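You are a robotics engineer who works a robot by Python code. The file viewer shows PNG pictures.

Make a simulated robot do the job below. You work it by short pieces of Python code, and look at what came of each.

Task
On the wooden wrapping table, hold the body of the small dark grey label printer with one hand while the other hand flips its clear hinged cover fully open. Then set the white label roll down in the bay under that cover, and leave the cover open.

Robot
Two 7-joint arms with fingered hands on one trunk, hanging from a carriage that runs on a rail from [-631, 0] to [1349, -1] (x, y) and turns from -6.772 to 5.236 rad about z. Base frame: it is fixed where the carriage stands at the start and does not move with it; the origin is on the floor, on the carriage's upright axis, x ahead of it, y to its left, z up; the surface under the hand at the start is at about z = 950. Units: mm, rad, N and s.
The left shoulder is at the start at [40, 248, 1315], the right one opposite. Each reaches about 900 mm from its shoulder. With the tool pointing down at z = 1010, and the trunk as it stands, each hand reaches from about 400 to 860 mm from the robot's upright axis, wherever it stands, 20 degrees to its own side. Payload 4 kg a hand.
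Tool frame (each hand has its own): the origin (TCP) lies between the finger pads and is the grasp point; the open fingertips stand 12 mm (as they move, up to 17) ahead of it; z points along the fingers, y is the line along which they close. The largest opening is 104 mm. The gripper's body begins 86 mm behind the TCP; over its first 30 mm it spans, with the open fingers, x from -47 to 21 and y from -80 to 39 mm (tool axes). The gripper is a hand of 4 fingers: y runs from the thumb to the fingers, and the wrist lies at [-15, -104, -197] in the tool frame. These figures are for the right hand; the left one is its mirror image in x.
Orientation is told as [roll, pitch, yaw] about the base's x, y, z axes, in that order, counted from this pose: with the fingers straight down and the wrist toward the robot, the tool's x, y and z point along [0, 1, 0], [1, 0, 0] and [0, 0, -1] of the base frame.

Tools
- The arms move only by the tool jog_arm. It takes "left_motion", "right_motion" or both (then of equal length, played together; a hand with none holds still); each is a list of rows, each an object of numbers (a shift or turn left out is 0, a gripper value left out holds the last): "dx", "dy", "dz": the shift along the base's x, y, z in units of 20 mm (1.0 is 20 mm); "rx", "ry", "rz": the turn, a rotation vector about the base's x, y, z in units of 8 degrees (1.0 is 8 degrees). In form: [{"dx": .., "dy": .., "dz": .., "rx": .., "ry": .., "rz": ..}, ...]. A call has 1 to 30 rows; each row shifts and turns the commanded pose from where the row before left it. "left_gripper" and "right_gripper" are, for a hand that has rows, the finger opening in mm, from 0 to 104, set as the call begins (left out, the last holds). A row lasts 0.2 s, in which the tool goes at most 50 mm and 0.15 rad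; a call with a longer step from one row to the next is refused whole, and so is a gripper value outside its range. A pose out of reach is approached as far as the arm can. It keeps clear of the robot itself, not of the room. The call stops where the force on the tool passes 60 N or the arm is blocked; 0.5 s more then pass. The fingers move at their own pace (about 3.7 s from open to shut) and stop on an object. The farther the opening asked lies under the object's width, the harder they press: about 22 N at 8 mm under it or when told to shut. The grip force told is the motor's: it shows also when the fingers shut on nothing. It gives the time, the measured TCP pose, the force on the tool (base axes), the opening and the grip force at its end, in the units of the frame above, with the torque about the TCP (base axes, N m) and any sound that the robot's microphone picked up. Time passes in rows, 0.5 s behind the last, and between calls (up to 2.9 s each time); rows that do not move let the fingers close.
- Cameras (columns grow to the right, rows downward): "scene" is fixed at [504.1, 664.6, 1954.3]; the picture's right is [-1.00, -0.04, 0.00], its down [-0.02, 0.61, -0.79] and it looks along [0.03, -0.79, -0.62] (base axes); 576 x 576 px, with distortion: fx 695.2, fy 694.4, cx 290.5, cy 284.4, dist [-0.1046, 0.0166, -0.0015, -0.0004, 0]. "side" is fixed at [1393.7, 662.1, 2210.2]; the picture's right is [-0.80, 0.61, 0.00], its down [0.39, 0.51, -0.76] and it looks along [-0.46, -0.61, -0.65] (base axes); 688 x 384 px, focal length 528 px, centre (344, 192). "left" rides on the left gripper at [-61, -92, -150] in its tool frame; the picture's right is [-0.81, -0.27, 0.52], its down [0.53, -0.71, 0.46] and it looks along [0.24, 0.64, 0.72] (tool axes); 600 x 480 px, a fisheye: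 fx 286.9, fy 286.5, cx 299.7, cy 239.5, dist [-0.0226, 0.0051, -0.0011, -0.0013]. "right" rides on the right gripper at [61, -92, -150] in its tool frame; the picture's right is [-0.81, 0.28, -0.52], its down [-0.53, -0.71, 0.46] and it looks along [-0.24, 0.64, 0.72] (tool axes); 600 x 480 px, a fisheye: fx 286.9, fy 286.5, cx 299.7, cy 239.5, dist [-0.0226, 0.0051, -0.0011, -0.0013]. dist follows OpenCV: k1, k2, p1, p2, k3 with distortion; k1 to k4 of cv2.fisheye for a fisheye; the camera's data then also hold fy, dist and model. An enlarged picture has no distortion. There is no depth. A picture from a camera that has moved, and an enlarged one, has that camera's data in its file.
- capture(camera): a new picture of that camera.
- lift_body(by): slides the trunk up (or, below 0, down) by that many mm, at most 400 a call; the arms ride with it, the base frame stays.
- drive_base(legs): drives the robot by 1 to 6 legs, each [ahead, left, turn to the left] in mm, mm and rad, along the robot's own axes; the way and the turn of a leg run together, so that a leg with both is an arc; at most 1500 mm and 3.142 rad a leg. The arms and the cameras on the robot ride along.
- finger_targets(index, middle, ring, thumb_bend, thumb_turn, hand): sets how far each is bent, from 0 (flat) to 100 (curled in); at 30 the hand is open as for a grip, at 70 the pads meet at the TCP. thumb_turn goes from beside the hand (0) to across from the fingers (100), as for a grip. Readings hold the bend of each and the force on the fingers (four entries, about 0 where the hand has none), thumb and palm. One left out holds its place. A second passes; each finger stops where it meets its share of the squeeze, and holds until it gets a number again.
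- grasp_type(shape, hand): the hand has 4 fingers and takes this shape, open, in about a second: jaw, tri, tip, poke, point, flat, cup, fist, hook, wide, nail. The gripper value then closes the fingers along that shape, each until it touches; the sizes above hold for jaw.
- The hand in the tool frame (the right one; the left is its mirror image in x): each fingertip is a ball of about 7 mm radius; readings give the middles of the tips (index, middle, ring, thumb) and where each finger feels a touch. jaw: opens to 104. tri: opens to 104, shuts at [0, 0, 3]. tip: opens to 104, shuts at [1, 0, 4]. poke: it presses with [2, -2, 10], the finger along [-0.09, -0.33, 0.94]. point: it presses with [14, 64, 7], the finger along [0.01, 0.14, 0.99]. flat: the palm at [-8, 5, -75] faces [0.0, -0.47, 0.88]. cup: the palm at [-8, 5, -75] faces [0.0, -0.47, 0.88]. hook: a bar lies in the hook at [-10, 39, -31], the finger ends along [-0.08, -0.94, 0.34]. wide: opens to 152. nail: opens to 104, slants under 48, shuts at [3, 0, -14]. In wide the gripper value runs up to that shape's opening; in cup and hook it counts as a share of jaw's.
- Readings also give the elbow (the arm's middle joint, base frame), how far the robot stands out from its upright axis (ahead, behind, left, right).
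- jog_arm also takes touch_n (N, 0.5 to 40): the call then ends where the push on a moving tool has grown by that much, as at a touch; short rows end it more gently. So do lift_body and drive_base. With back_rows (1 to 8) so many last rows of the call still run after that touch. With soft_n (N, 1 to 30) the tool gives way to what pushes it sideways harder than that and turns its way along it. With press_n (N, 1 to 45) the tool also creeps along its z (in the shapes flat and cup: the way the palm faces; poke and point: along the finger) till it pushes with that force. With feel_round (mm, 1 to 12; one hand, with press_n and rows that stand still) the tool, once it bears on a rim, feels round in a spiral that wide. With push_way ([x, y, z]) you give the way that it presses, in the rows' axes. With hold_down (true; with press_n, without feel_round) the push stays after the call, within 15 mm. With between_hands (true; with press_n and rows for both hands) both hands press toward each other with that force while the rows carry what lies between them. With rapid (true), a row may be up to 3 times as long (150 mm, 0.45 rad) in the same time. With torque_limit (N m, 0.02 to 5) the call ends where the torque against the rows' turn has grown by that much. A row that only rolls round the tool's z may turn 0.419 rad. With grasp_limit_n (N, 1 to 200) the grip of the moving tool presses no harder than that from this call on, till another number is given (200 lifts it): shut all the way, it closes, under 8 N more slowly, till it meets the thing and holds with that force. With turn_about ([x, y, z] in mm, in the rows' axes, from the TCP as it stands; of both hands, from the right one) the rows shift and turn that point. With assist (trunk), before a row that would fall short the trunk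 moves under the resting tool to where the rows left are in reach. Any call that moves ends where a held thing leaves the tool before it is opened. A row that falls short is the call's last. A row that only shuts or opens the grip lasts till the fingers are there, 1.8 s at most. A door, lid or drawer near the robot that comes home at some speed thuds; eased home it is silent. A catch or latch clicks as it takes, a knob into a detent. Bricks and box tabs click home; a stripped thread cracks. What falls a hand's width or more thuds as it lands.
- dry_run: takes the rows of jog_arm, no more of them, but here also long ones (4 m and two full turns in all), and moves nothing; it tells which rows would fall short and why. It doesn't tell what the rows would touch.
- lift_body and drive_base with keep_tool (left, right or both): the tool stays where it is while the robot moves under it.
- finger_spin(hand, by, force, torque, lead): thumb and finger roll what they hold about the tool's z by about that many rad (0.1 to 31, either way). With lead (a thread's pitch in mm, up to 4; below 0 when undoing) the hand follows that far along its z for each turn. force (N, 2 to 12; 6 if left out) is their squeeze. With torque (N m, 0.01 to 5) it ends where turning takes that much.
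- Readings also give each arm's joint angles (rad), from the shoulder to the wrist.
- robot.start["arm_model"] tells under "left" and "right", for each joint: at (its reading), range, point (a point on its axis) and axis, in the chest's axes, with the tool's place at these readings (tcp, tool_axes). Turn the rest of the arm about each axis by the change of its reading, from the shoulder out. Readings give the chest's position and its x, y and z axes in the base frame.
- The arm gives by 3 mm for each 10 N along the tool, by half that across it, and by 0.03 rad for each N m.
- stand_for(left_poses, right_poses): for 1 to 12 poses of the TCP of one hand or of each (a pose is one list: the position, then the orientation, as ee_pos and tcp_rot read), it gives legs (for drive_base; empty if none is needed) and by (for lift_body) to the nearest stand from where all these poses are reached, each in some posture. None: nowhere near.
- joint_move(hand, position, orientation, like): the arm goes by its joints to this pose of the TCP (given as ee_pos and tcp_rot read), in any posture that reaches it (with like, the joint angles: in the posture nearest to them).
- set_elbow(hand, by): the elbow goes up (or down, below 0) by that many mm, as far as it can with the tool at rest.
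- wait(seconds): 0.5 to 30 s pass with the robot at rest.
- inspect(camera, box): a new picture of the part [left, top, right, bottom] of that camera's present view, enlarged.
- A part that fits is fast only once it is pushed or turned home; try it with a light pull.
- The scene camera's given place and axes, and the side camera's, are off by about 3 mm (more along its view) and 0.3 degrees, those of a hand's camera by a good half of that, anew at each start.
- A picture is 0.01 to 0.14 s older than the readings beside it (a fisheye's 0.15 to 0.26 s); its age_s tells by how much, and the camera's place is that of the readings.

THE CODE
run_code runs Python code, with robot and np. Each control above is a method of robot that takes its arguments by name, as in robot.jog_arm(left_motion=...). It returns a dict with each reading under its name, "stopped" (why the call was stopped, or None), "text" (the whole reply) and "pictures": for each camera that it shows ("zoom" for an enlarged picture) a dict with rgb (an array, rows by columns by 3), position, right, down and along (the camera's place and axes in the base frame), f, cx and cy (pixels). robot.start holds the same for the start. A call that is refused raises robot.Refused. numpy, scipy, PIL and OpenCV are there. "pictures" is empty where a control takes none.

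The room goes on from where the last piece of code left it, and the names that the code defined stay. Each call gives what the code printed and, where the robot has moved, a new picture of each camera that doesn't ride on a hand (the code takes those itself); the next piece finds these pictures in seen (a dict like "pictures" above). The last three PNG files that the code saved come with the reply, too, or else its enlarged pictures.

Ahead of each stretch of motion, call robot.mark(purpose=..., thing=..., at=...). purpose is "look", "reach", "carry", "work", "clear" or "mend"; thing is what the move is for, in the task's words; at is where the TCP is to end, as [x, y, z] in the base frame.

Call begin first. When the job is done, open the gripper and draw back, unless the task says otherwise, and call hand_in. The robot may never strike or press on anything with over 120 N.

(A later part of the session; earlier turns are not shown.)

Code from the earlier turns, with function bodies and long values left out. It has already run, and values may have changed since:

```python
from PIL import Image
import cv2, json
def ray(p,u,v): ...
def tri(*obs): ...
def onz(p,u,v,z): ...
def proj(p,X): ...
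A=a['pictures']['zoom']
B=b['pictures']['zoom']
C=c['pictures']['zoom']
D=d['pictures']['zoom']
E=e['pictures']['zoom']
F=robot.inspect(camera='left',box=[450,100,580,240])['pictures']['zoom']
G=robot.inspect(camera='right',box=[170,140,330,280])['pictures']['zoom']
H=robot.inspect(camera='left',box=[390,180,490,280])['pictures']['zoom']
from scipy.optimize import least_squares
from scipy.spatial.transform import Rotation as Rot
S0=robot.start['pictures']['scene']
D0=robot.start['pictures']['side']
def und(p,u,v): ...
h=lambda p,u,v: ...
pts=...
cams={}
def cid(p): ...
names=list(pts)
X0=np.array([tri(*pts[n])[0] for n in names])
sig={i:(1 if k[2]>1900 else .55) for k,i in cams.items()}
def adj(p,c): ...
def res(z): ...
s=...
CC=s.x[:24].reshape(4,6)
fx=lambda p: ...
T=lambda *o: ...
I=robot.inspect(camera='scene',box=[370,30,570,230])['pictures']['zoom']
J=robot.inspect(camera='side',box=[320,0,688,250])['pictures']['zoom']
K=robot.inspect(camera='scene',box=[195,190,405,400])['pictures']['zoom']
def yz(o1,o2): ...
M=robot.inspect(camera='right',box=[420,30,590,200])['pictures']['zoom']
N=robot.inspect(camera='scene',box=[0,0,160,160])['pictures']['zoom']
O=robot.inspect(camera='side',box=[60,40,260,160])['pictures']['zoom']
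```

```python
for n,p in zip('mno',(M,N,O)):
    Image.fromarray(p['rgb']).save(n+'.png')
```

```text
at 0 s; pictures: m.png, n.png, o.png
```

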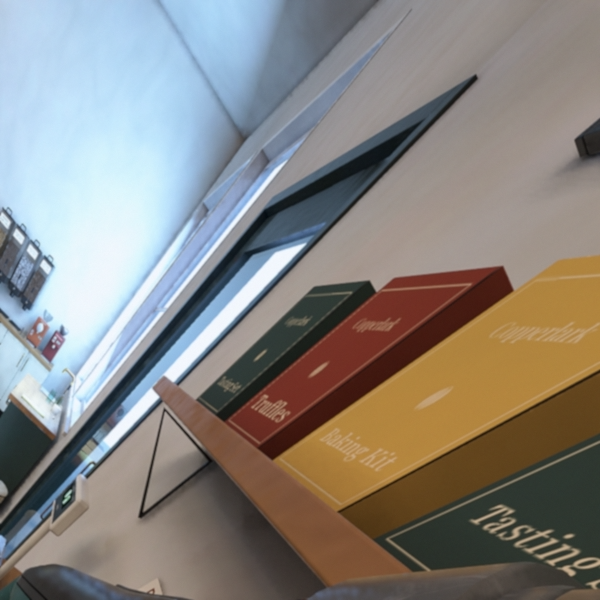

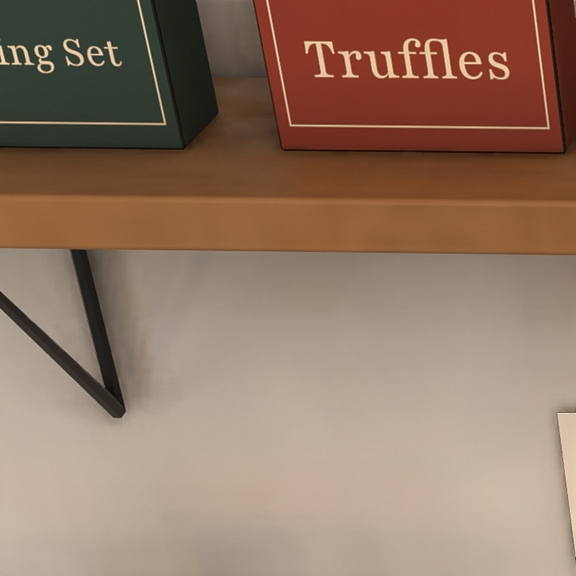

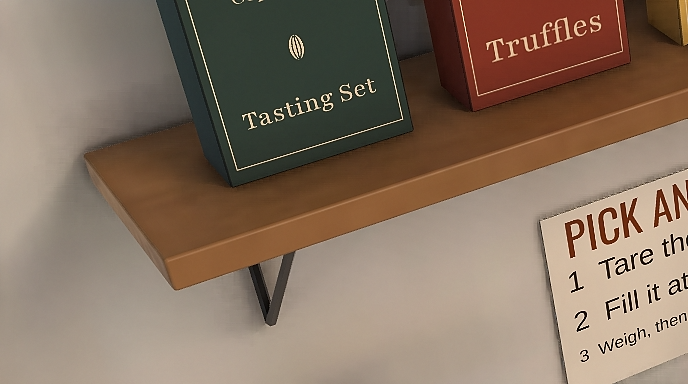

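```python
def onp(p,u,v,ax,val):
    o,d=ray(fx(p),u,v);return np.round(o+d*(val-o[ax])/d[ax],1)
print('shelf corner bottom',T((O,175,290),(M,153,388)),'top',T((O,166,260),(M,164,377)))
print('shelf edge',yz((N,300,252),(O,400,211)))
print('box',T((N,282,150),(O,474,111)))
print('bracket2',onp(*h(J,456,158),1,-688))
print('sealer handle tip',onp(*h(J,300,468),1,-520),'sealer base',onp(*h(J,333,644),2,900),onp(*h(J,296,614),2,900))
print('plate',onp(*h(J,510,732),2,900),onp(*h(J,655,648),2,900),onp(*h(J,378,626),2,900),onp(*h(J,513,703),0,465))
print('bay floor corner',onp(*h(G,872,722),0,827),onp(*h(G,872,722),1,-342), onp(*h(G,915,500),0,827),onp(*h(G,1065,640),0,827))
tcp=np.array(robot.start['right_ee_pos'])
for n,u,v,x in [('tip',124,958,6),('DIP',148,931,16),('PIP',188,862,19),('MCP',248,724,14),('thumb tip',518,955,0),('th IP',514,910,8),('th MP',488,805,2),('th base',465,660,2)]:
    P=onp(*h(I,u,v),1,tcp[1]+x)-tcp;print(n,np.round([P[1],P[0],-P[2]]))
print('mm/px',np.linalg.norm(tcp-I['position'])/I['f']/2)
im=G['rgb'][200:500,340:600].astype(float);im=np.clip((im-70)*4,0,255).astype(np.uint8)
Image.fromarray(im).resize((780,900),Image.LANCZOS).save('g2.png')
im=D['rgb'][20:280,160:490].astype(float);im=np.clip((cv2.GaussianBlur(im,(0,0),1)-65)*6,0,255).astype(np.uint8)
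Image.fromarray(im).resize((990,780),Image.LANCZOS).save('d2.png')
im=A['rgb'][60:340,120:470].astype(float);im=np.clip((cv2.GaussianBlur(im,(0,0),1)-80)*6,0,255).astype(np.uint8)
Image.fromarray(im).resize((1050,840),Image.LANCZOS).save('a2.png')
```

```text
shelf corner bottom (array([1208.2, -496.1, 1524.1]), [1.7, 1.7]) top (array([1207.1, -497.5, 1548.3]), [1.2, 1.2])
shelf edge (array([ 918., -517., 1513.]), array([1026., -517., 1513.]))
box (array([ 933.3, -563.9, 1550.1]), [0.9, 0.9])
bracket2 [ 160.4 -688.  1349.8]
sealer handle tip [ 520.9 -520.  1145.7] sealer base [ 503.1 -479.8  900. ] [ 505.9 -550.9  900. ]
plate [ 433.6 -240.6  900. ] [ 198.7 -240.5  900. ] [ 439.4 -472.6  900. ] [ 465.  -211.2  987.1]
bay floor corner [ 827.  -425.5  861.1] [ 490.2 -342.  1228.7] [ 827.  -373.1  989.7] [ 827.  -462.3  973.5]
tip [ 6. 61.  3.]
DIP [ 16.  56. -12.]
PIP [ 19.  48. -36.]
MCP [ 14.  34. -78.]
thumb tip [  0. -56.   3.]
th IP [  8. -50. -16.]
th MP [  2. -39. -47.]
th base [  2. -26. -93.]
mm/px 0.30565968806803234
at 0 s; pictures: g2.png, d2.png, a2.png
```

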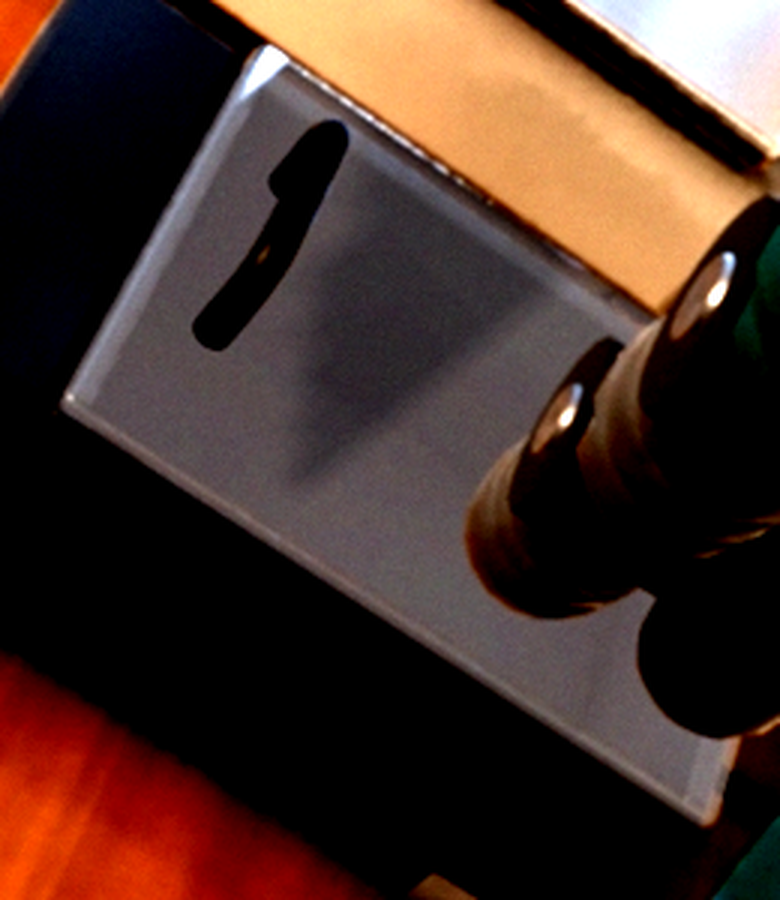

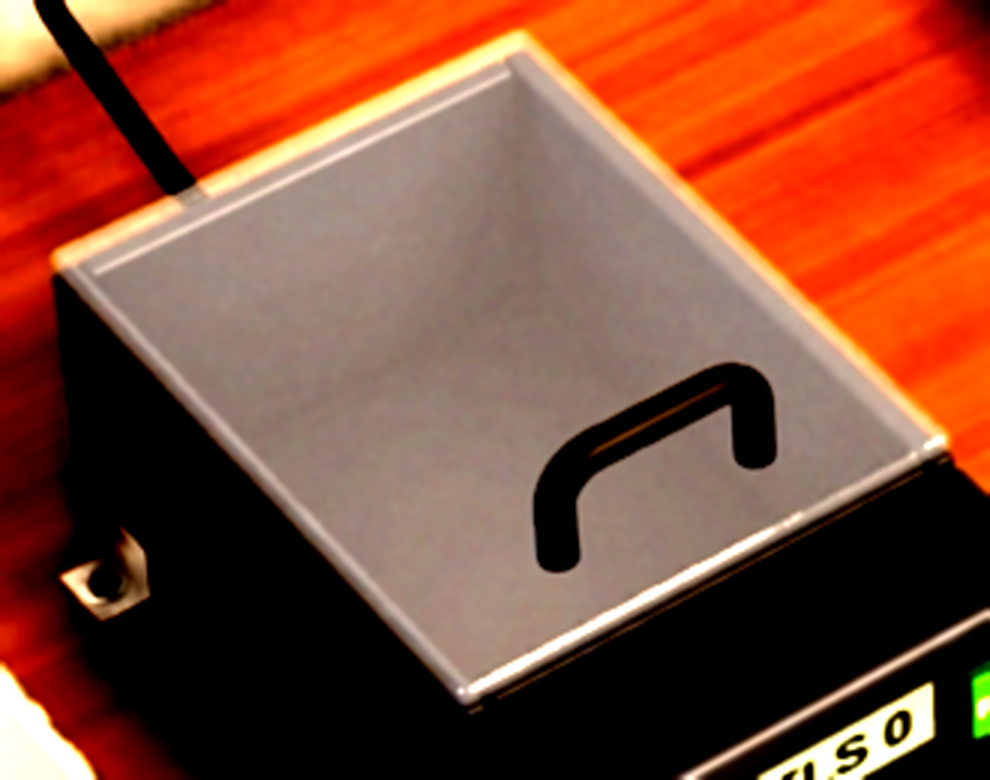

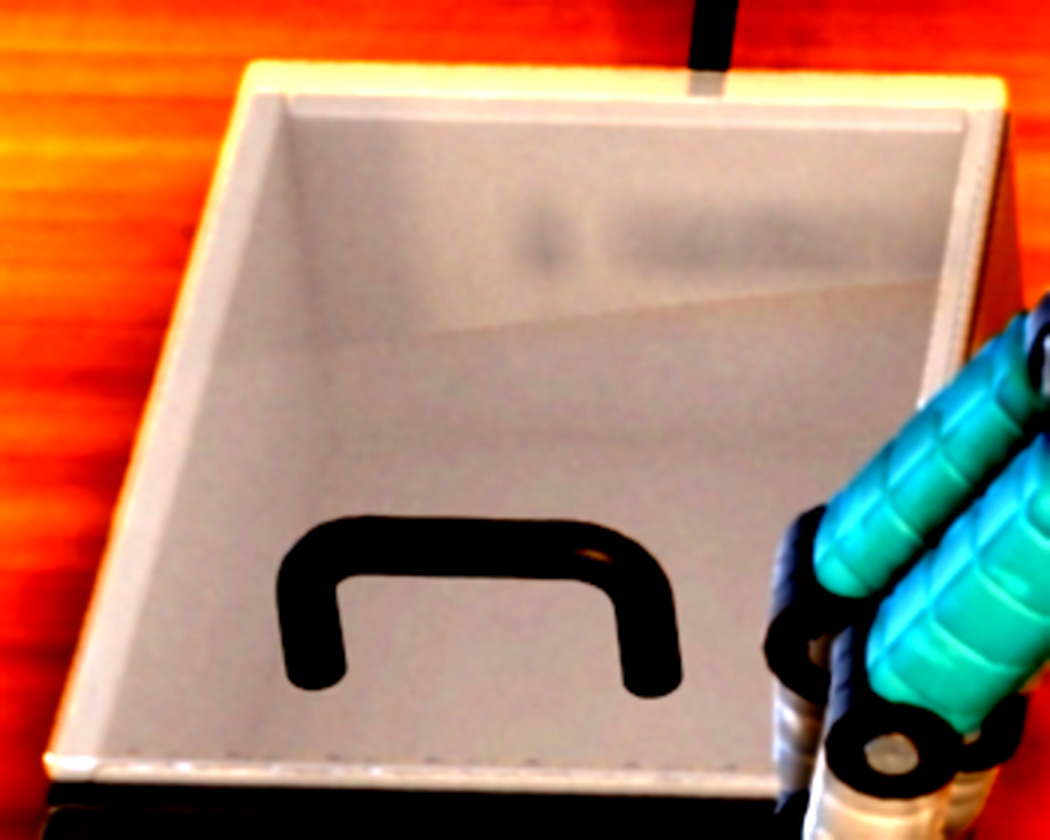

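```python
a2=lambda u,v:(A,120+(u-1)/3,60+(v-1)/3); d2=lambda u,v:(D,160+(u-1)/3,20+(v-1)/3)
print('bar top/bot',onp(*a2(470,518),1,-360),onp(*a2(470,576),1,-360),onp(*a2(470,547),1,-360),onp(*d2(660,416),1,-360))
print('feet',T(a2(316,670),d2(557,558)),T(a2(652,678),d2(755,454)))
print('inner rear top',onp(*a2(290,115),2,991),onp(*a2(962,131),2,991),'outer',onp(*a2(600,99),2,991),'lid',onp(*a2(600,68),2,997))
print('floor',onp(*a2(600,440),1,-524),onp(*d2(520,310),1,-524))
AM=robot.start['arm_model']
def rv(v):return Rot.from_rotvec(v).as_matrix()
Rx=lambda d:rv(np.radians([d,0,0]));Ry=lambda d:rv(np.radians([0,d,0]));Rz=lambda d:rv(np.radians([0,0,d]))
R0=np.array([[0,1,0],[1,0,0],[0,0,-1.]]).T
def fk(hand,q):
    m=AM[hand];R=np.eye(3);t=np.zeros(3);P=[];Ax=[]
    for i in range(7):
        p=np.array(m['point'][i]);a=np.array(m['axis'][i]);a=a/np.linalg.norm(a)
        P.append(R@p+t);Ax.append(R@a)
        Ri=rv(a*(q[i]-m['at'][i]));t=t+R@(p-Ri@p);R=R@Ri
    return R@np.array(m['tcp'])+t,R@np.array(m['tool_axes']).T,np.array(P),np.array(Ax)
def ik(hand,p,R,q0,stand,it=60,center=0.0):
    x,hd,z=stand;Rb=Rz(hd);p=Rb.T@(np.array(p)-[x,0,z]);R=Rb.T@R
    rg=np.array(AM[hand]['range']);q=np.array(q0,float)
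    for k in range(it):
        pp,RR,P,Ax=fk(hand,q)
        e=np.r_[(p-pp)/300,Rot.from_matrix(R@RR.T).as_rotvec()]
        if np.linalg.norm(e)<1e-3 and k>2:break
        Jm=np.vstack([np.cross(Ax,pp-P).T/300,Ax.T])
        u=(q-rg.mean(1))/(np.ptp(rg,axis=1)/2);W=np.diag(np.clip(1-u**8,0.05,1))
        Ji=W@Jm.T@np.linalg.inv(Jm@W@Jm.T+1e-3*np.eye(6))
        dq=Ji@e
        if k<3:dq+=(np.eye(7)-Ji@Jm)@(-center*u**3)
        dq*=min(1,0.25/np.abs(dq).max());q=np.clip(q+dq,rg[:,0]+.03,rg[:,1]-.03)
    return q,np.linalg.norm(e),(Rb@P.T).T+[x,0,z]
def rpy(R):return Rot.from_matrix(R@R0.T).as_euler('xyz')
def Rof(r):return Rot.from_euler('xyz',r).as_matrix()@R0
```

```text
bar top/bot [ 758.7 -360.  1035.1] [ 760.  -360.  1021.4] [ 759.4 -360.  1028.3] [ 757.  -360.  1027.9]
feet (array([ 789.7, -359.8,  998.1]), [0.1, 0.1]) (array([ 729.8, -359.4,  998.7]), [0.0, 0.0])
inner rear top [ 824.8 -524.4  991. ] [ 693.7 -524.3  991. ] outer [ 765.3 -531.6  991. ] lid [ 765.1 -533.8  997. ]
floor [ 771.3 -524.   909.3] [ 698.7 -524.   905.7]
at 0 s; pictures: none, as the robot has not moved
```

```python
from scipy.spatial.transform import Slerp
HY,HZ=-533.,994.
TIP=np.array([14,63,0.])
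def lidpt(th,r,n,x=755):
    t=np.radians(th);return np.array([x,HY+r*np.cos(t)-n*np.sin(t),HZ+r*np.sin(t)+n*np.cos(t)])
def Rright(phi,rho):return Rx(phi-90)@Ry(-8)@Rz(-rho)@Ry(8)@R0
def rpose(th,rho0=20,rho1=55):
    rel=np.interp(th,[0,45,120],[25,0,-3]);phi=th+rel
    R=Rright(phi,np.interp(th,[0,110],[rho0,rho1]))
    u=np.array([0,np.cos(np.radians(phi)),np.sin(np.radians(phi))]);n=np.array([0,-u[2],u[1]])
    tip=lidpt(th,173,34)-13.5*n-17*u
    return tip-R@TIP,R
def interp(a,b,n):
    s=Slerp([0,1],Rot.from_matrix([a[1],b[1]]));return [(a[0]+(b[0]-a[0])*t,s(t).as_matrix()) for t in np.linspace(0,1,n+1)[1:]]
RL=Rz(-95)@Ry(-28)@R0
print(np.round(RL,2),np.round(rpose(0)[1]@[0.01,.14,.99],2))
def sim(hand,stand,wps,center=0.05):
    q=np.array(AM[hand]['at']);p,R,_,_=fk(hand,q);Rb=Rz(stand[1]);cur=(Rb@p+[stand[0],0,stand[2]],Rb@R);out=[]
    for w in wps:
        w=(np.array(w[0],float),w[1])
        n=int(max(np.linalg.norm(w[0]-cur[0])/40,Rot.from_matrix(w[1]@cur[1].T).magnitude()/.15))+1;em=0
        for p,R in interp(cur,w,n):
            q,e,P=ik(hand,p,R,q,stand,it=25,center=center);em=max(em,e)
        cur=w;out.append((q,em,P))
    return out
Lw=[([803,-298,990],RL),([757,-138,1020],Rz(-85)@R0),([757,-138,938],Rz(-85)@R0),([759,-434,1060],Rz(-85)@R0),([759,-434,946],Rz(-85)@R0)]
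Rw=[rpose(t) for t in (0,30,60,90,110)]
np.set_printoptions(linewidth=200,suppress=True)
for st in [(250,-35,1314),(350,-45,1314),(450,-55,1314),(350,-45,1450),(450,-55,1450),(550,-70,1450)]:
    print(st)
    for hand,w in(('left',Lw),('right',Rw)):
        for q,e,P in sim(hand,st,w):print('  ',hand,np.round(q,2),round(e,3),np.round(P[3]),np.round(P[5]))
f=lambda w:[list(map(float,np.r_[p,rpy(R)])) for p,R in w]
print(robot.stand_for(left_poses=f(Lw),right_poses=f(Rw))['text'])
```

```text
[[ 1.   -0.08 -0.04]
 [-0.09 -0.88 -0.47]
 [ 0.    0.47 -0.88]] [ 0.14 -0.89 -0.43]
(250, -35, 1314)
   left [ 0.97  0.73 -1.25  1.47  1.94 -0.45 -0.89] 0.0 [ 718.  213. 1175.] [ 834. -115. 1115.]
   left [ 1.26  1.11 -1.49  2.03  1.32 -0.81  0.06] 0.0 [ 718.  314. 1264.] [ 763.  -33. 1217.]
   left [ 1.1   1.06 -1.51  1.92  1.19 -0.68  0.05] 0.0 [ 715.  304. 1231.] [ 763.  -33. 1135.]
   left [ 1.33  0.17 -1.32  1.06  1.28 -0.99 -0.02] 0.0 [ 699.   18. 1245.] [ 765. -329. 1257.]
   left [ 1.17  0.1  -1.34  0.9   1.22 -0.82 -0.13] 0.0 [ 675.    9. 1193.] [ 765. -329. 1143.]
   right [-1.12  2.54  0.81  1.98 -2.64  1.94 -1.49] 1.323 [ 259. -512. 1416.] [ 525. -377. 1228.]
   right [-1.12  2.54  0.94  1.96 -2.57  1.69 -1.54] 1.158 [ 260. -511. 1419.] [ 544. -365. 1269.]
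   right [-1.12  2.54  1.04  1.83 -2.33  1.35 -1.59] 0.684 [ 260. -509. 1422.] [ 573. -385. 1315.]
   right [-1.12  2.54  1.04  1.54 -1.78  1.   -1.82] 0.274 [ 260. -509. 1422.] [ 605. -476. 1354.]
   right [-1.12  2.54  0.94  1.19 -1.18  0.93 -2.17] 0.156 [ 260. -511. 1419.] [ 597. -602. 1371.]
(350, -45, 1314)
   left [ 1.09  1.05 -1.57  1.94  0.74 -0.16  0.48] 0.0 [ 860.  218. 1228.] [ 834. -115. 1115.]
   left [ 1.17  1.38 -1.51  2.44  0.96 -0.83  0.52] 0.0 [ 836.  307. 1280.] [ 763.  -33. 1217.]
   left [ 0.98  1.3  -1.56  2.32  0.7  -0.71  0.6 ] 0.0 [ 838.  293. 1249.] [ 763.  -33. 1135.]
   left [ 1.27  0.43 -1.34  1.56  1.04 -1.07  0.44] 0.0 [ 840.   15. 1231.] [ 765. -329. 1257.]
   left [ 1.11  0.4  -1.4   1.45  0.9  -0.9   0.43] 0.0 [ 821.   18. 1180.] [ 765. -329. 1143.]
   right [-1.12  2.54  0.79  2.18 -2.76  1.98 -1.45] 1.278 [ 269. -506. 1416.] [ 520. -362. 1214.]
   right [-1.12  2.54  0.95  2.17 -2.66  1.77 -1.51] 1.175 [ 271. -504. 1420.] [ 542. -345. 1260.]
   right [-1.12  2.54  1.07  2.04 -2.4   1.36 -1.58] 0.64 [ 272. -503. 1423.] [ 576. -368. 1307.]
   right [-1.11  2.54  1.08  1.73 -1.81  0.99 -1.82] 0.201 [ 271. -502. 1427.] [ 612. -463. 1348.]
   right [-1.12  2.54  1.    1.38 -1.24  0.92 -2.18] 0.077 [ 271. -504. 1421.] [ 609. -587. 1362.]
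(450, -55, 1314)
   left [ 0.83  1.21 -1.45  2.28 -0.09 -0.44  1.23] 0.0 [ 978.  189. 1220.] [ 834. -115. 1115.]
   left [ 0.95  1.61 -1.48  2.48  0.55 -0.95  0.95] 0.665 [ 952.  283. 1306.] [ 871.  -36. 1180.]
   left [ 0.75  1.37 -1.58  2.48  0.2  -0.93  1.07] 0.524 [ 969.  236. 1245.] [ 794.  -39. 1111.]
   left [ 1.17  0.54 -1.28  1.87  0.83 -1.25  0.76] 0.145 [ 950.  -32. 1208.] [ 765. -329. 1257.]
   left [ 1.01  0.53 -1.38  1.76  0.64 -1.07  0.78] 0.0 [ 934.  -19. 1161.] [ 765. -329. 1143.]
   right [-1.12  2.54  0.73  2.34 -2.83  1.98 -1.36] 1.225 [ 281. -485. 1414.] [ 518. -341. 1195.]
   right [-1.12  2.54  0.94  2.35 -2.78  1.8  -1.52] 1.099 [ 284. -483. 1419.] [ 545. -318. 1248.]
   right [-1.12  2.54  1.08  2.21 -2.47  1.34 -1.59] 0.549 [ 286. -482. 1423.] [ 585. -345. 1295.]
   right [-1.03  2.52  1.03  1.88 -1.8   0.91 -1.87] 0.085 [ 273. -474. 1444.] [ 612. -463. 1348.]
   right [-1.12  2.54  1.04  1.51 -1.25  0.92 -2.24] 0.019 [ 286. -482. 1422.] [ 619. -577. 1356.]
(350, -45, 1450)
   left [ 0.75  0.87 -1.44  1.63  0.15  0.02  0.83] 0.0 [ 830.  195. 1283.] [ 834. -115. 1115.]
   left [ 1.04  1.22 -1.75  2.21  0.52 -0.61  0.74] 0.0 [ 845.  273. 1374.] [ 763.  -33. 1217.]
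   left [ 0.82  1.1  -1.69  2.    0.32 -0.51  0.82] 0.0 [ 837.  253. 1328.] [ 763.  -33. 1135.]
   left [ 1.13  0.39 -1.49  1.41  0.91 -0.82  0.46] 0.0 [ 821.   14. 1320.] [ 765. -329. 1257.]
   left [ 0.97  0.27 -1.5   1.13  0.84 -0.62  0.37] 0.0 [ 782.    0. 1270.] [ 765. -329. 1143.]
   right [-1.12  2.54  0.6   2.08 -2.81  1.98 -1.09] 1.739 [ 266. -508. 1547.] [ 502. -415. 1302.]
   right [-1.12  2.54  0.73  2.12 -2.77  1.87 -1.17] 1.621 [ 268. -507. 1550.] [ 521. -388. 1334.]
   right [-1.12  2.54  0.81  2.   -2.62  1.31 -1.23] 1.094 [ 269. -506. 1552.] [ 552. -415. 1362.]
   right [-1.12  2.54  0.8   1.71 -2.05  0.73 -1.51] 0.568 [ 269. -506. 1552.] [ 581. -508. 1387.]
   right [-1.12  2.54  0.72  1.39 -1.18  0.57 -2.15] 0.375 [ 268. -507. 1550.] [ 570. -624. 1409.]
(450, -55, 1450)
   left [ 0.47  1.01 -1.32  1.94 -0.67 -0.31  1.57] 0.0 [ 944.  178. 1277.] [ 834. -115. 1115.]
   left [ 0.64  1.28 -1.6   2.46  0.05 -0.87  1.13] 0.0 [ 966.  223. 1351.] [ 763.  -33. 1217.]
   left [ 0.49  1.15 -1.57  2.22 -0.13 -0.77  1.2 ] 0.0 [ 952.  210. 1308.] [ 763.  -33. 1135.]
   left [ 0.93  0.51 -1.33  1.73  0.59 -1.05  0.74] 0.0 [ 924.  -14. 1277.] [ 765. -329. 1257.]
   left [ 0.79  0.42 -1.38  1.47  0.45 -0.83  0.74] 0.0 [ 890.  -12. 1236.] [ 765. -329. 1143.]
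   right [-1.12  2.54  0.52  2.21 -2.83  1.98 -0.91] 1.75 [ 277. -487. 1545.] [ 494. -399. 1281.]
   right [-1.12  2.54  0.66  2.29 -2.83  1.98 -1.09] 1.611 [ 280. -486. 1549.] [ 515. -363. 1315.]
   right [-1.12  2.54  0.79  2.16 -2.75  1.32 -1.24] 1.062 [ 282. -485. 1552.] [ 557. -393. 1349.]
   right [-1.12  2.54  0.81  1.85 -2.14  0.7  -1.54] 0.484 [ 283. -484. 1552.] [ 588. -493. 1376.]
   right [-1.12  2.54  0.76  1.51 -1.22  0.56 -2.22] 0.318 [ 282. -485. 1551.] [ 574. -612. 1400.]
(550, -70, 1450)
   left [ 0.61  1.08 -1.74  2.16 -0.86 -0.86  1.84] 0.0 [1087.   47. 1300.] [ 834. -115. 1115.]
   left [ 0.4   1.16 -1.7   2.48 -0.37 -1.29  1.46] 0.192 [1084.   91. 1303.] [ 777.  -38. 1186.]
   left [ 0.28  1.05 -1.65  2.32 -0.47 -1.16  1.53] 0.023 [1064.   92. 1269.] [ 763.  -33. 1135.]
   left [ 0.73  0.61 -1.22  1.98  0.35 -1.29  1.01] 0.0 [1017.  -82. 1247.] [ 765. -329. 1257.]
   left [ 0.6   0.54 -1.28  1.73  0.18 -1.05  1.04] 0.0 [ 990.  -67. 1214.] [ 765. -329. 1143.]
   right [ 1.49 -0.37 -2.54  1.87 -2.83  1.8  -1.33] 1.014 [ 557. -352. 1401.] [ 647. -145. 1130.]
   right [ 1.81 -0.3  -2.54  2.11 -2.83  1.62 -1.09] 0.293 [ 538. -369. 1497.] [ 614. -201. 1196.]
   right [ 2.01  0.1  -2.5   2.16 -2.83  1.12 -1.09] 0.089 [ 421. -413. 1566.] [ 600. -316. 1278.]
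   right [ 1.98  0.41 -2.33  1.86 -2.11  0.57 -1.68] 0.001 [ 327. -432. 1553.] [ 612. -463. 1348.]
   right [ 1.78  0.44 -2.13  1.45 -1.31  0.7  -2.41] 0.0 [ 326. -445. 1496.] [ 622. -574. 1355.]
legs: [[375.4, -0.2, 0.0], [0.0, 0.0, -0.524]]
by: -100.0
at 0 s; pictures: scene, side
```

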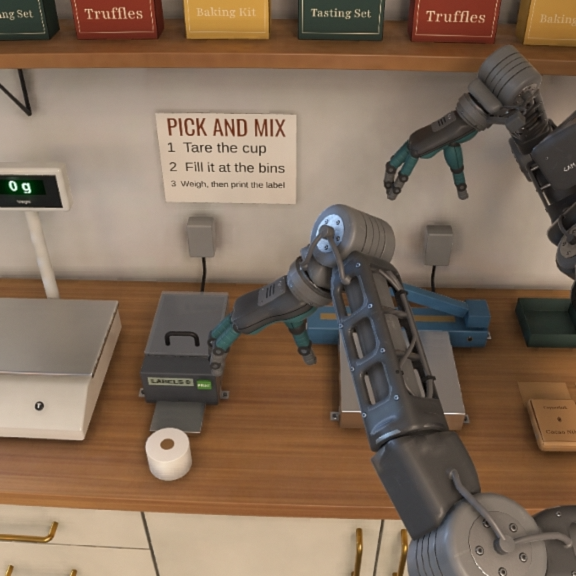

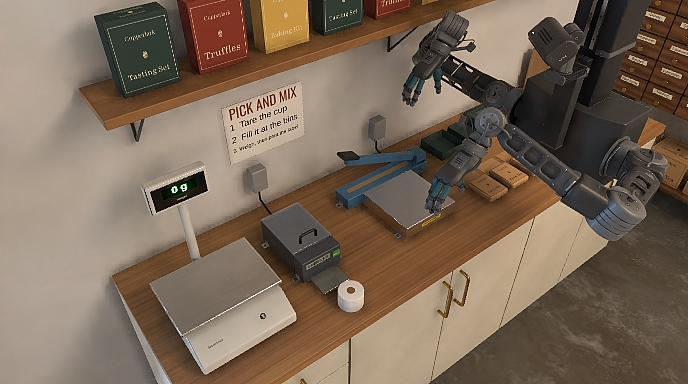

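```python
def ik_el(hand,p,R,q0,stand,el,it=80,lim=False):
    # IK with the elbow drawn toward el (base frame)
    x,hd,z=stand;Rb=Rz(hd);p=Rb.T@(np.array(p)-[x,0,z]);R=Rb.T@R;el=Rb.T@(np.array(el)-[x,0,z]);q=np.array(q0,float)
    for k in range(it):
        pp,RR,P,Ax=fk(hand,q)
        e=np.r_[(p-pp)/300,Rot.from_matrix(R@RR.T).as_rotvec()]
        Jm=np.vstack([np.cross(Ax,pp-P).T/300,Ax.T]);Je=np.cross(Ax,P[3]-P).T/300;Je[:,3:]=0
        Jf=np.vstack([Jm,.03*Je]);ef=np.r_[e,.03*(el-P[3])/300]
        dq=np.linalg.solve(Jf.T@Jf+2e-5*np.eye(7),Jf.T@ef);m=np.abs(dq).max();q=q+dq*min(1,.25/m)
        if m<2e-3:break
    return (q+np.pi)%(2*np.pi)-np.pi,np.linalg.norm(e),(Rb@P.T).T+[x,0,z]
def swivel(hand,p,R,st,ang):
    s=1 if hand=='left' else -1
    sh=Rz(st[1])@[40,248*s,0]+[st[0],0,st[2]];w=np.array(p)+R@[15*s,-104,-197]
    a=(w-sh);d=np.linalg.norm(a);a/=d;dn=np.array([0,0,-1.]);dn-=a*(dn@a);dn/=np.linalg.norm(dn);o=np.cross(a,dn)*s
    l=(326**2-353**2+d*d)/(2*d);r=np.sqrt(max(326**2-l*l,1));t=np.radians(ang)
    return ik_el(hand,p,R,[.8,.7,-1.2,1.8,.5,-.7,.5],st,sh+a*l+r*(np.cos(t)*dn+np.sin(t)*o))
def flip(q):
    q=q.copy();q[4]+=np.pi;q[5]*=-1;q[6]+=np.pi;return (q+np.pi)%(2*np.pi)-np.pi
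for st in [(250,-40,1350),(350,-55,1400),(450,-70,1400)]:
    print(st)
    for th in (0,55,110):
        for ang in (20,50,80):
            q,e,P=swivel('right',*rpose(th),st,ang)
            if q[5]<0:q=flip(q)
            print('  ',th,ang,np.round(q,2),round(e,3),np.round(P[3]))
```

```text
(250, -40, 1350)
   0 20 [ 0.38 -0.03 -0.98  1.48  2.11  1.28 -2.78] 0.001 [ 246. -277. 1056.]
   0 50 [ 0.71  0.11 -1.38  1.48  2.48  1.53 -2.56] 0.0 [ 283. -361. 1108.]
   0 80 [ 1.08  0.11 -1.8   1.48  2.89  1.68 -2.25] 0.0 [ 335. -402. 1190.]
   55 20 [ 0.58 -0.02 -0.68  1.7   2.67  1.5  -2.76] 0.0 [ 289. -325. 1093.]
   55 50 [ 0.89  0.25 -1.05  1.7   3.03  1.61 -2.4 ] 0.001 [ 285. -425. 1161.]
   55 80 [ 1.3   0.37 -1.51  1.7  -2.88  1.58 -2.03] 0.001 [ 297. -478. 1268.]
   110 20 [ 1.07  0.11 -0.34  1.05 -2.7   1.62 -2.51] 0.0 [ 332. -427. 1219.]
   110 50 [ 1.22  0.34 -0.82  1.05 -2.24  1.46 -2.31] 0.0 [ 297. -475. 1261.]
   110 80 [ 1.48  0.46 -1.37  1.05 -1.81  1.24 -2.2 ] 0.0 [ 279. -500. 1327.]
(350, -55, 1400)
   0 20 [ 0.28  0.04 -1.18  1.54  2.07  1.18 -2.7 ] 0.0 [ 240. -249. 1090.]
   0 50 [ 0.65  0.11 -1.58  1.54  2.4   1.45 -2.48] 0.0 [ 277. -340. 1140.]
   0 80 [ 1.02  0.04 -1.97  1.54  2.79  1.63 -2.18] 0.0 [ 338. -387. 1218.]
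   55 20 [ 0.44  0.01 -0.85  1.81  2.69  1.38 -2.77] 0.0 [ 276. -293. 1115.]
   55 50 [ 0.81  0.23 -1.2   1.81  2.99  1.5  -2.39] 0.0 [ 269. -399. 1185.]
   55 80 [ 1.24  0.3  -1.63  1.81 -2.97  1.5  -2.  ] 0.0 [ 288. -460. 1295.]
   110 20 [ 0.95 -0.   -0.43  1.12 -2.67  1.58 -2.6 ] 0.0 [ 342. -397. 1235.]
   110 50 [ 1.13  0.22 -0.89  1.12 -2.24  1.41 -2.39] 0.0 [ 302. -448. 1280.]
   110 80 [ 1.4   0.34 -1.41  1.12 -1.82  1.17 -2.27] 0.0 [ 283. -477. 1352.]
(450, -70, 1400)
   0 20 [ 0.22  0.17 -1.3   1.73  2.08  1.06 -2.75] 0.0 [ 234. -205. 1085.]
   0 50 [ 0.64  0.2  -1.7   1.73  2.35  1.36 -2.51] 0.0 [ 264. -312. 1137.]
   0 80 [ 1.03  0.06 -2.08  1.73  2.68  1.59 -2.2 ] 0.0 [ 328. -375. 1219.]
   55 20 [ 0.38  0.05 -0.94  1.95  2.79  1.32 -2.89] 0.0 [ 285. -247. 1104.]
   55 50 [ 0.78  0.25 -1.28  1.95  3.03  1.42 -2.47] 0.0 [ 261. -359. 1178.]
   55 80 [ 1.24  0.29 -1.68  1.95 -3.    1.41 -2.05] 0.0 [ 273. -428. 1294.]
   110 20 [ 0.93 -0.1  -0.51  1.16 -2.62  1.6  -2.71] 0.0 [ 368. -364. 1230.]
   110 50 [ 1.13  0.12 -0.95  1.16 -2.18  1.42 -2.51] 0.0 [ 320. -411. 1277.]
   110 80 [ 1.4   0.23 -1.43  1.16 -1.76  1.17 -2.4 ] 0.0 [ 297. -438. 1351.]
at 0 s; pictures: none, as the robot has not moved
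```

```python
def show(r,hands=('left','right')):
    print('t',r['time'],'stopped:',r['stopped'],'| base',r['robot x, y, heading'],'chest',r['chest position'])
    for hd in hands:
        print(' ',hd,*[f"{k}={r[hd+'_'+k]}" for k in('ee_pos','tcp_rot','ft_force','opening','gripper_force','finger forces','bend','fingertips','joint angles','elbow')],sep='\n     ')
    for ln in r['text'].splitlines():
        if ln.split(':')[0] not in robot.start: print('  >',ln)
robot.mark(purpose='reach',thing="label printer's clear hinged cover",at=[685,-350,1020])
r=robot.finger_targets(index=13,middle=100,ring=100,hand='right');show(r,['right'])
I=robot.inspect(camera='scene',box=[350,90,490,230])['pictures']['zoom']
J=robot.inspect(camera='side',box=[380,45,460,125])['pictures']['zoom']
K=robot.capture(camera='right')['pictures']['right']
for n,p in zip('ijk',(I,J,K)):
    im=Image.fromarray(p['rgb']);im.resize((im.width*2,im.height*2),Image.LANCZOS).save(n+'.png')
```

```text
t 1.3 stopped: None | base [2.6, -1.2, 0.001] chest [-0.5, 0.2, 1313.8]
 
     right
     ee_pos=[312.3, -336.8, 1374.6]
     tcp_rot=[-0.001, -0.001, 0.001]
     ft_force=[-0.5, 0.5, 0.6]
     opening=111.8
     gripper_force=0.1
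     finger forces=[0.1, 0.1, 0.0, 0.1, 0.0, 0.0]
     bend=[23.0, 70.0, 67.0, 33.0, 97.0]
     fingertips=[[7.8, 67.0, -0.8], [-10.3, 13.7, -2.0], [-28.5, 13.0, -1.5], [0.1, -59.4, 2.4]]
     joint angles=[0.586, 1.567, 0.403, 2.335, -1.33, 1.82, -2.347]
     elbow=[59.9, -572.3, 1339.3]
  > left_mean force: [0.17, -0.09, 0.12]
  > right_mean force: [0.0, 0.16, 0.07]
at 1 s; pictures: scene, side, i.png, j.png, k.png
```

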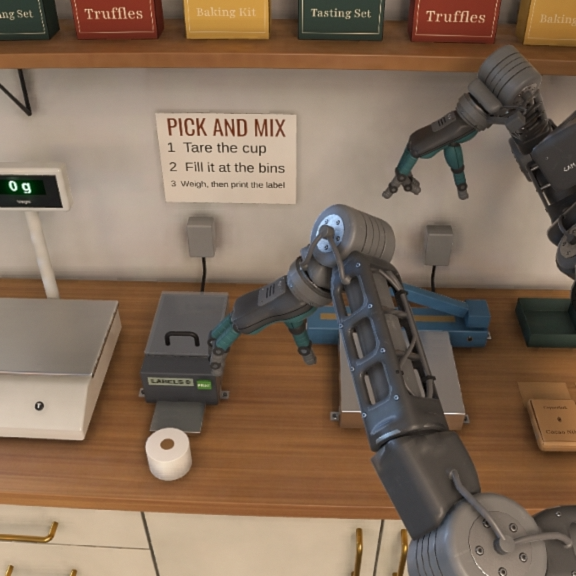

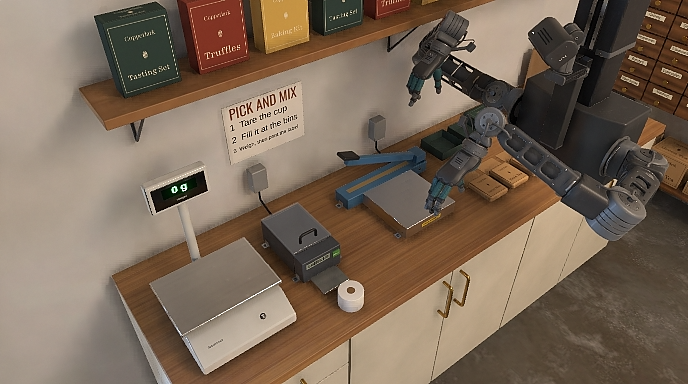

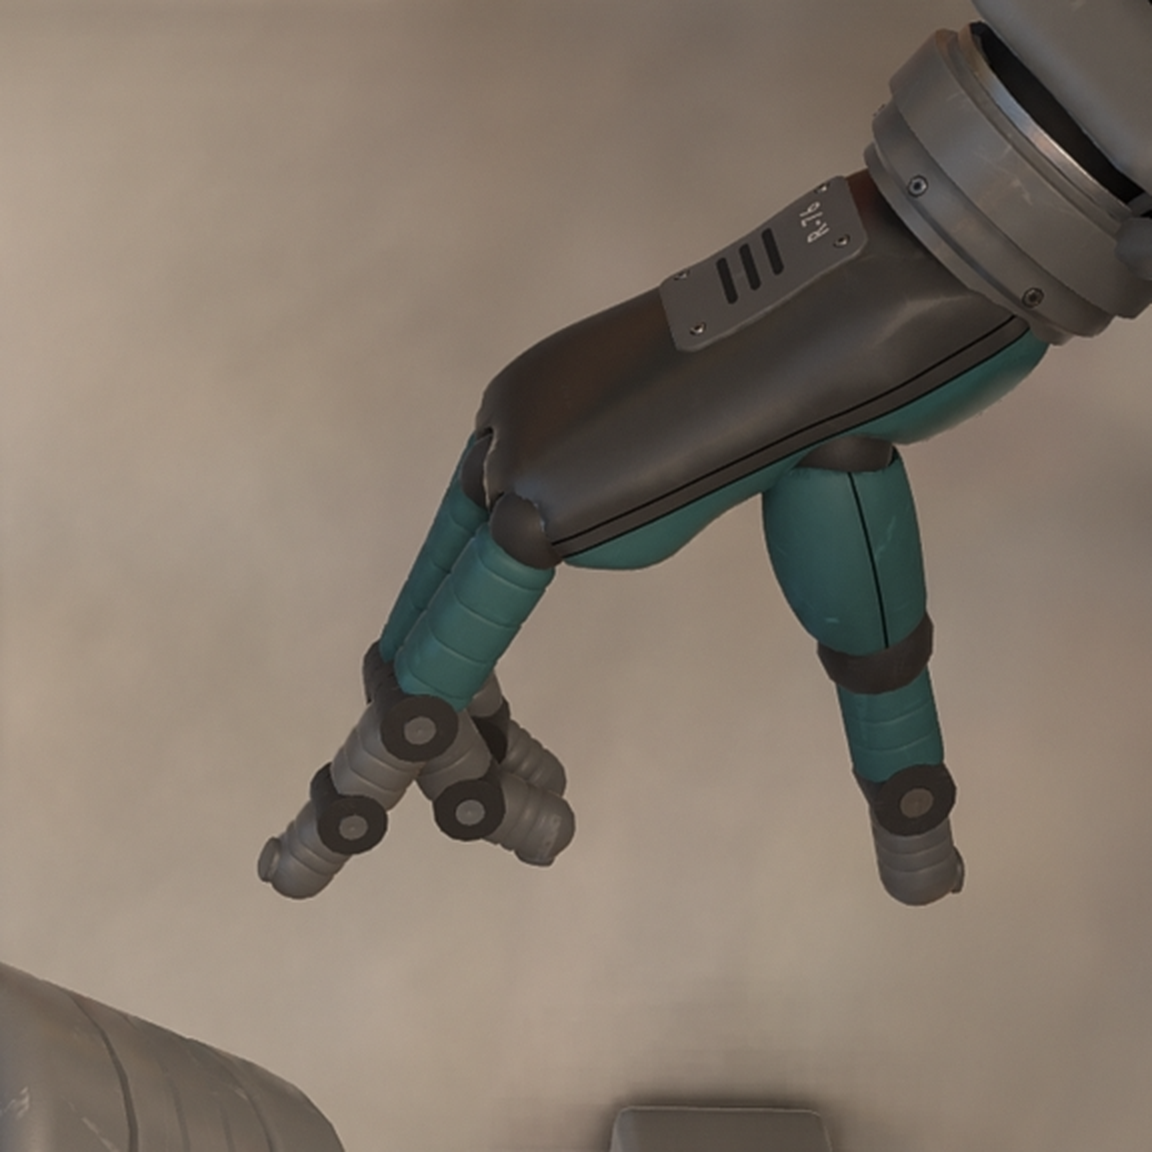

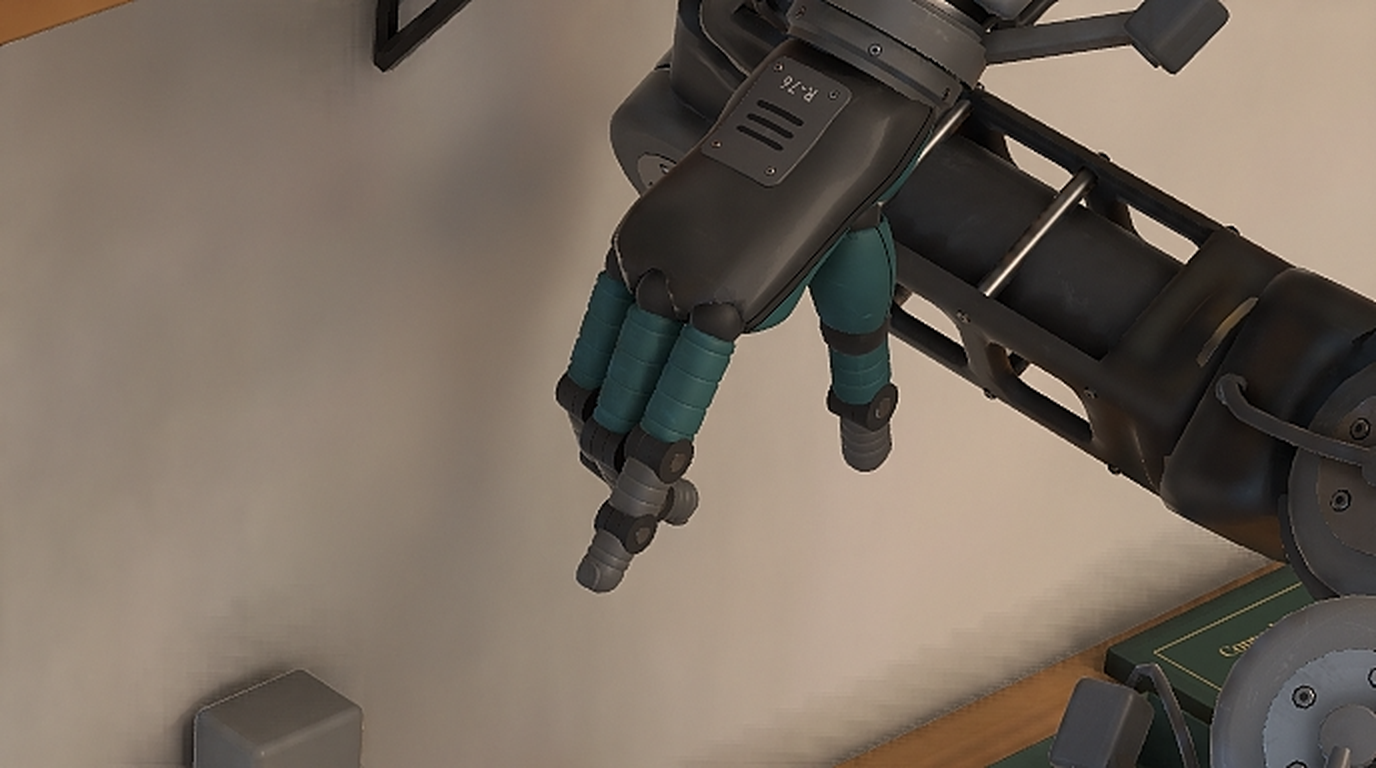

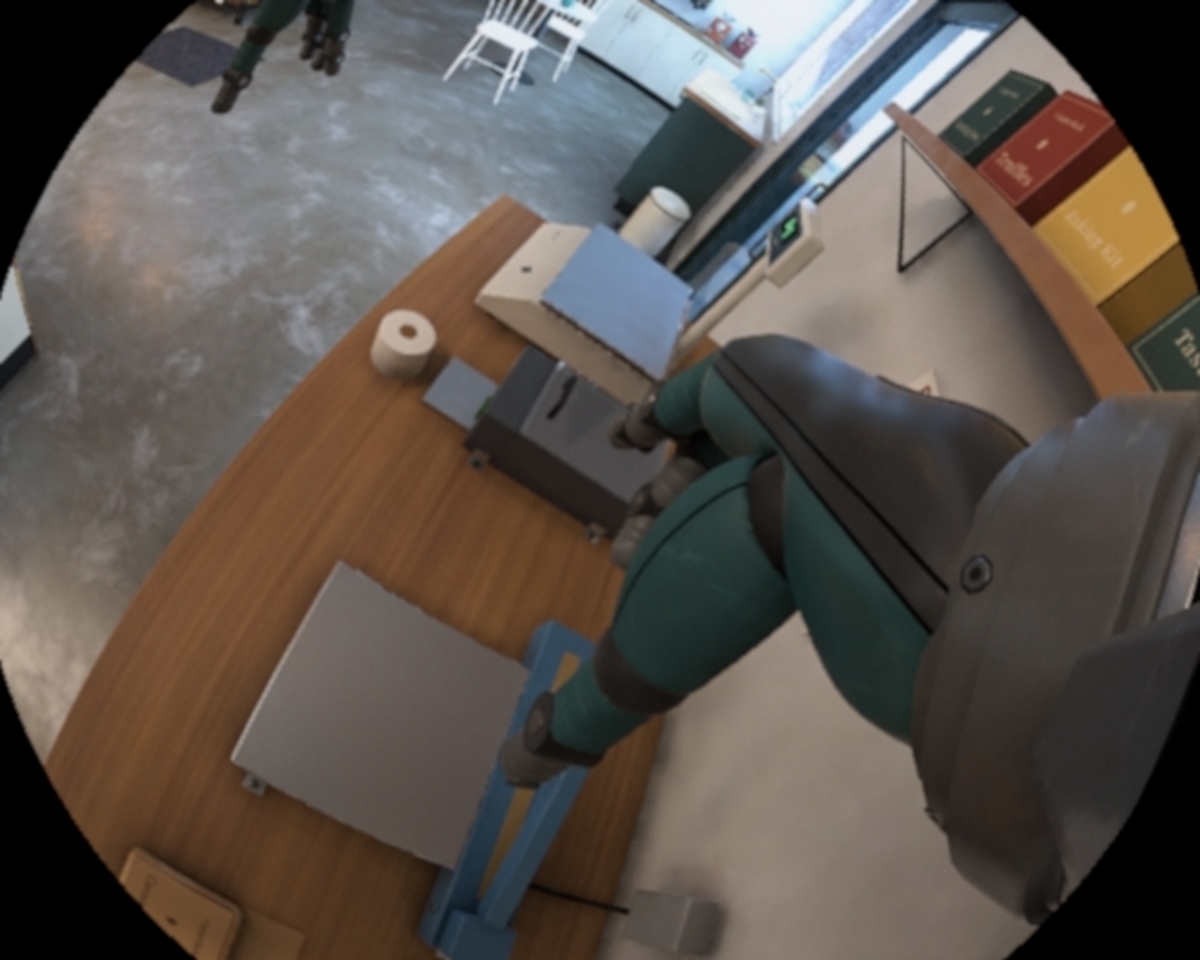

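```python
r=robot.inspect(camera='scene',box=[350,90,490,230]);print(r['text'])
```

```text
4.02 times; it has an f, cx and cy of its own
at 1 s; pictures: 025_zoom.png
```

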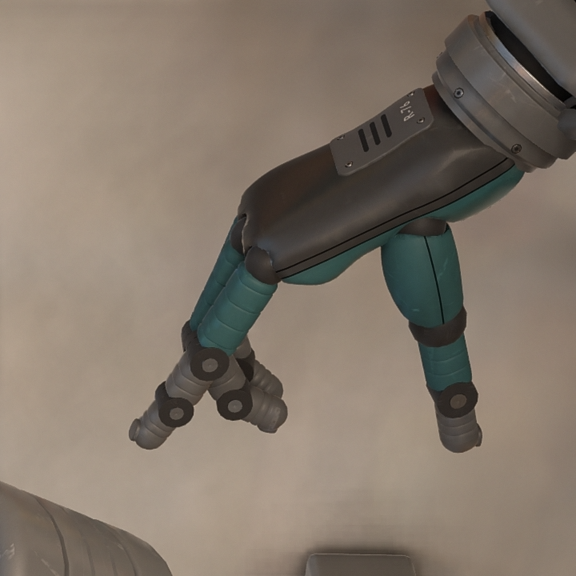

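```python
state=[None]
def pose(r,hd):return np.array(r[hd+'_ee_pos'],float),Rof(r[hd+'_tcp_rot'])
def rows(cur,ps):
    out=[]
    for p,R in ps:
        d=(np.array(p)-cur[0])/20;w=np.degrees(Rot.from_matrix(R@cur[1].T).as_rotvec())/8
        out.append(dict(zip(('dx','dy','dz','rx','ry','rz'),map(float,np.r_[d,w]))));cur=(np.array(p,float),R)
    return out
from scipy.interpolate import PchipInterpolator
def path(wps,n=None,step=30,rstep=.1):
    P=np.array([w[0] for w in wps],float);Rs=Rot.from_matrix([w[1] for w in wps])
    L=np.r_[0,np.cumsum([max(np.linalg.norm(P[i+1]-P[i])/step,(Rs[i+1]*Rs[i].inv()).magnitude()/rstep,1e-3) for i in range(len(P)-1)])]
    n=n or max(int(np.ceil(L[-1])),2)
    v=np.minimum(1,np.minimum(np.arange(n)+1,n-np.arange(n))/min(3,max(1,n/3)));t=np.minimum(np.cumsum(v)/v.sum()*L[-1],L[-1])
    return list(zip(PchipInterpolator(L,P)(t),Slerp(L,Rs)(t).as_matrix()))
ST=(300,-50,1314)
def pre(p,R):return Rz(-ST[1])@(np.array(p,float)-[ST[0],0,0]),Rz(-ST[1])@R
RL=Rz(-95)@Ry(-28)@R0
Lh=pre([812,-255,1075],RL);print(Lh[0],rpy(Lh[1]))
cur=pose(robot.start,'left');ps=path([cur,Lh]);print(len(ps))
print(robot.dry_run(left_motion=rows(cur,ps))['text'])
for q,e,P in sim('left',(0,0,1314),[Lh]):print(np.round(q,2),e,np.round(P[3]),np.round(P[5]))
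```

```text
[ 524.44858915  228.30391441 1075.        ] [-0.         -0.48869219 -0.78539816]
12
every row is in reach
left fingertips at the last pose, as now bent (base frame): [[557.0, 187.0, 1100.0], [570.0, 198.0, 1100.0], [581.0, 211.0, 1104.0], [488.0, 265.0, 1046.0]]
[ 1.1   1.39 -1.39  2.06  1.75 -0.25 -0.42] 0.00013249138582149375 [ 120.  562. 1279.] [ 404.  370. 1200.]
at 1 s; pictures: scene, side
```

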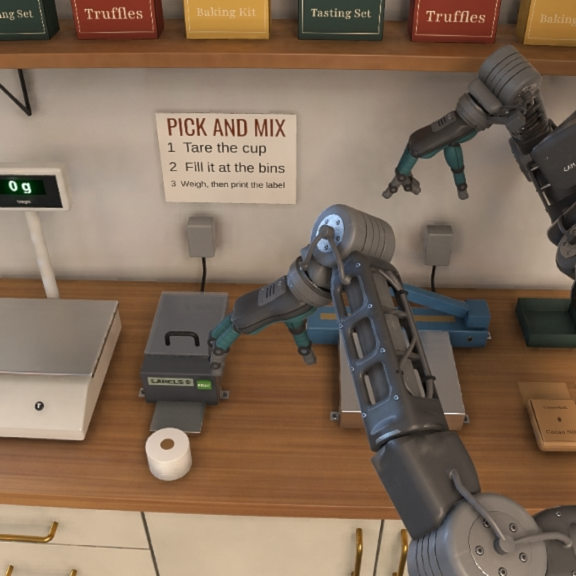

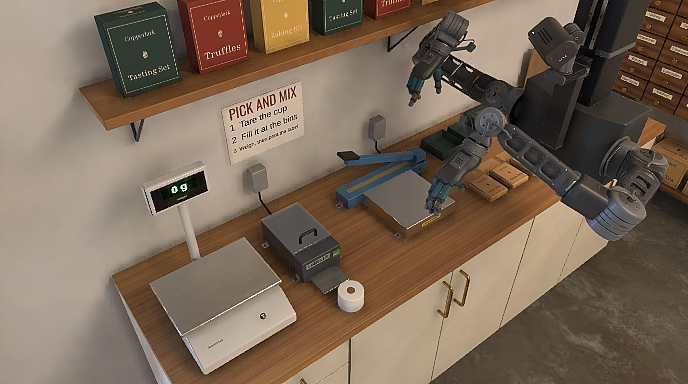

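```python
robot.mark(purpose='reach',thing='body of the label printer',at=[float(v) for v in np.round(Lh[0])])
r=robot.jog_arm(left_motion=rows(cur,ps),left_gripper=32);show(r)
I=robot.inspect(camera='scene',box=[350,90,490,230])['pictures']['zoom']
J=robot.inspect(camera='side',box=[380,45,460,125])['pictures']['zoom']
for n,p in zip('ij',(I,J)):
    im=Image.fromarray(p['rgb']);im.resize((im.width*2,im.height*2),Image.LANCZOS).save(n+'.png')
```

```text
t 4.2 stopped: None | base [2.6, -1.2, 0.001] chest [0.2, -0.2, 1315.6]
 
     left
     ee_pos=[522.5, 228.4, 1076.6]
     tcp_rot=[0.0, -0.494, -0.785]
     ft_force=[0.4, -0.8, 0.2]
     opening=33.6
     gripper_force=0.1
     finger forces=[0.0, 0.0, 0.1, 0.1, 0.0, 0.0]
     bend=[58.0, 58.0, 58.0, 57.0, 100.0]
     fingertips=[[-5.3, 23.6, 3.8], [11.0, 22.3, 3.6], [27.0, 23.0, 0.3], [-0.5, -24.7, 3.6]]
     joint angles=[1.084, 1.4, -1.379, 2.066, 1.78, -0.241, -0.454]
     elbow=[118.4, 565.0, 1278.1]
 
     right
     ee_pos=[312.4, -336.7, 1374.6]
     tcp_rot=[-0.001, -0.001, 0.001]
     ft_force=[-0.8, 0.0, -0.6]
     opening=127.2
     gripper_force=0.0
     finger forces=[0.1, 0.0, 0.1, 0.0, 0.0, 0.0]
     bend=[12.0, 98.0, 95.0, 30.0, 97.0]
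     fingertips=[[8.4, 82.2, -9.5], [-8.8, -9.8, -55.0], [-24.2, -17.8, -53.5], [0.3, -59.9, 1.5]]
     joint angles=[0.586, 1.562, 0.403, 2.337, -1.333, 1.822, -2.347]
     elbow=[60.4, -569.2, 1338.7]
  > left joints allow a turn about the tool's z of: [0.0, 0.0]
at 4 s; pictures: scene, side, i.png, j.png
```

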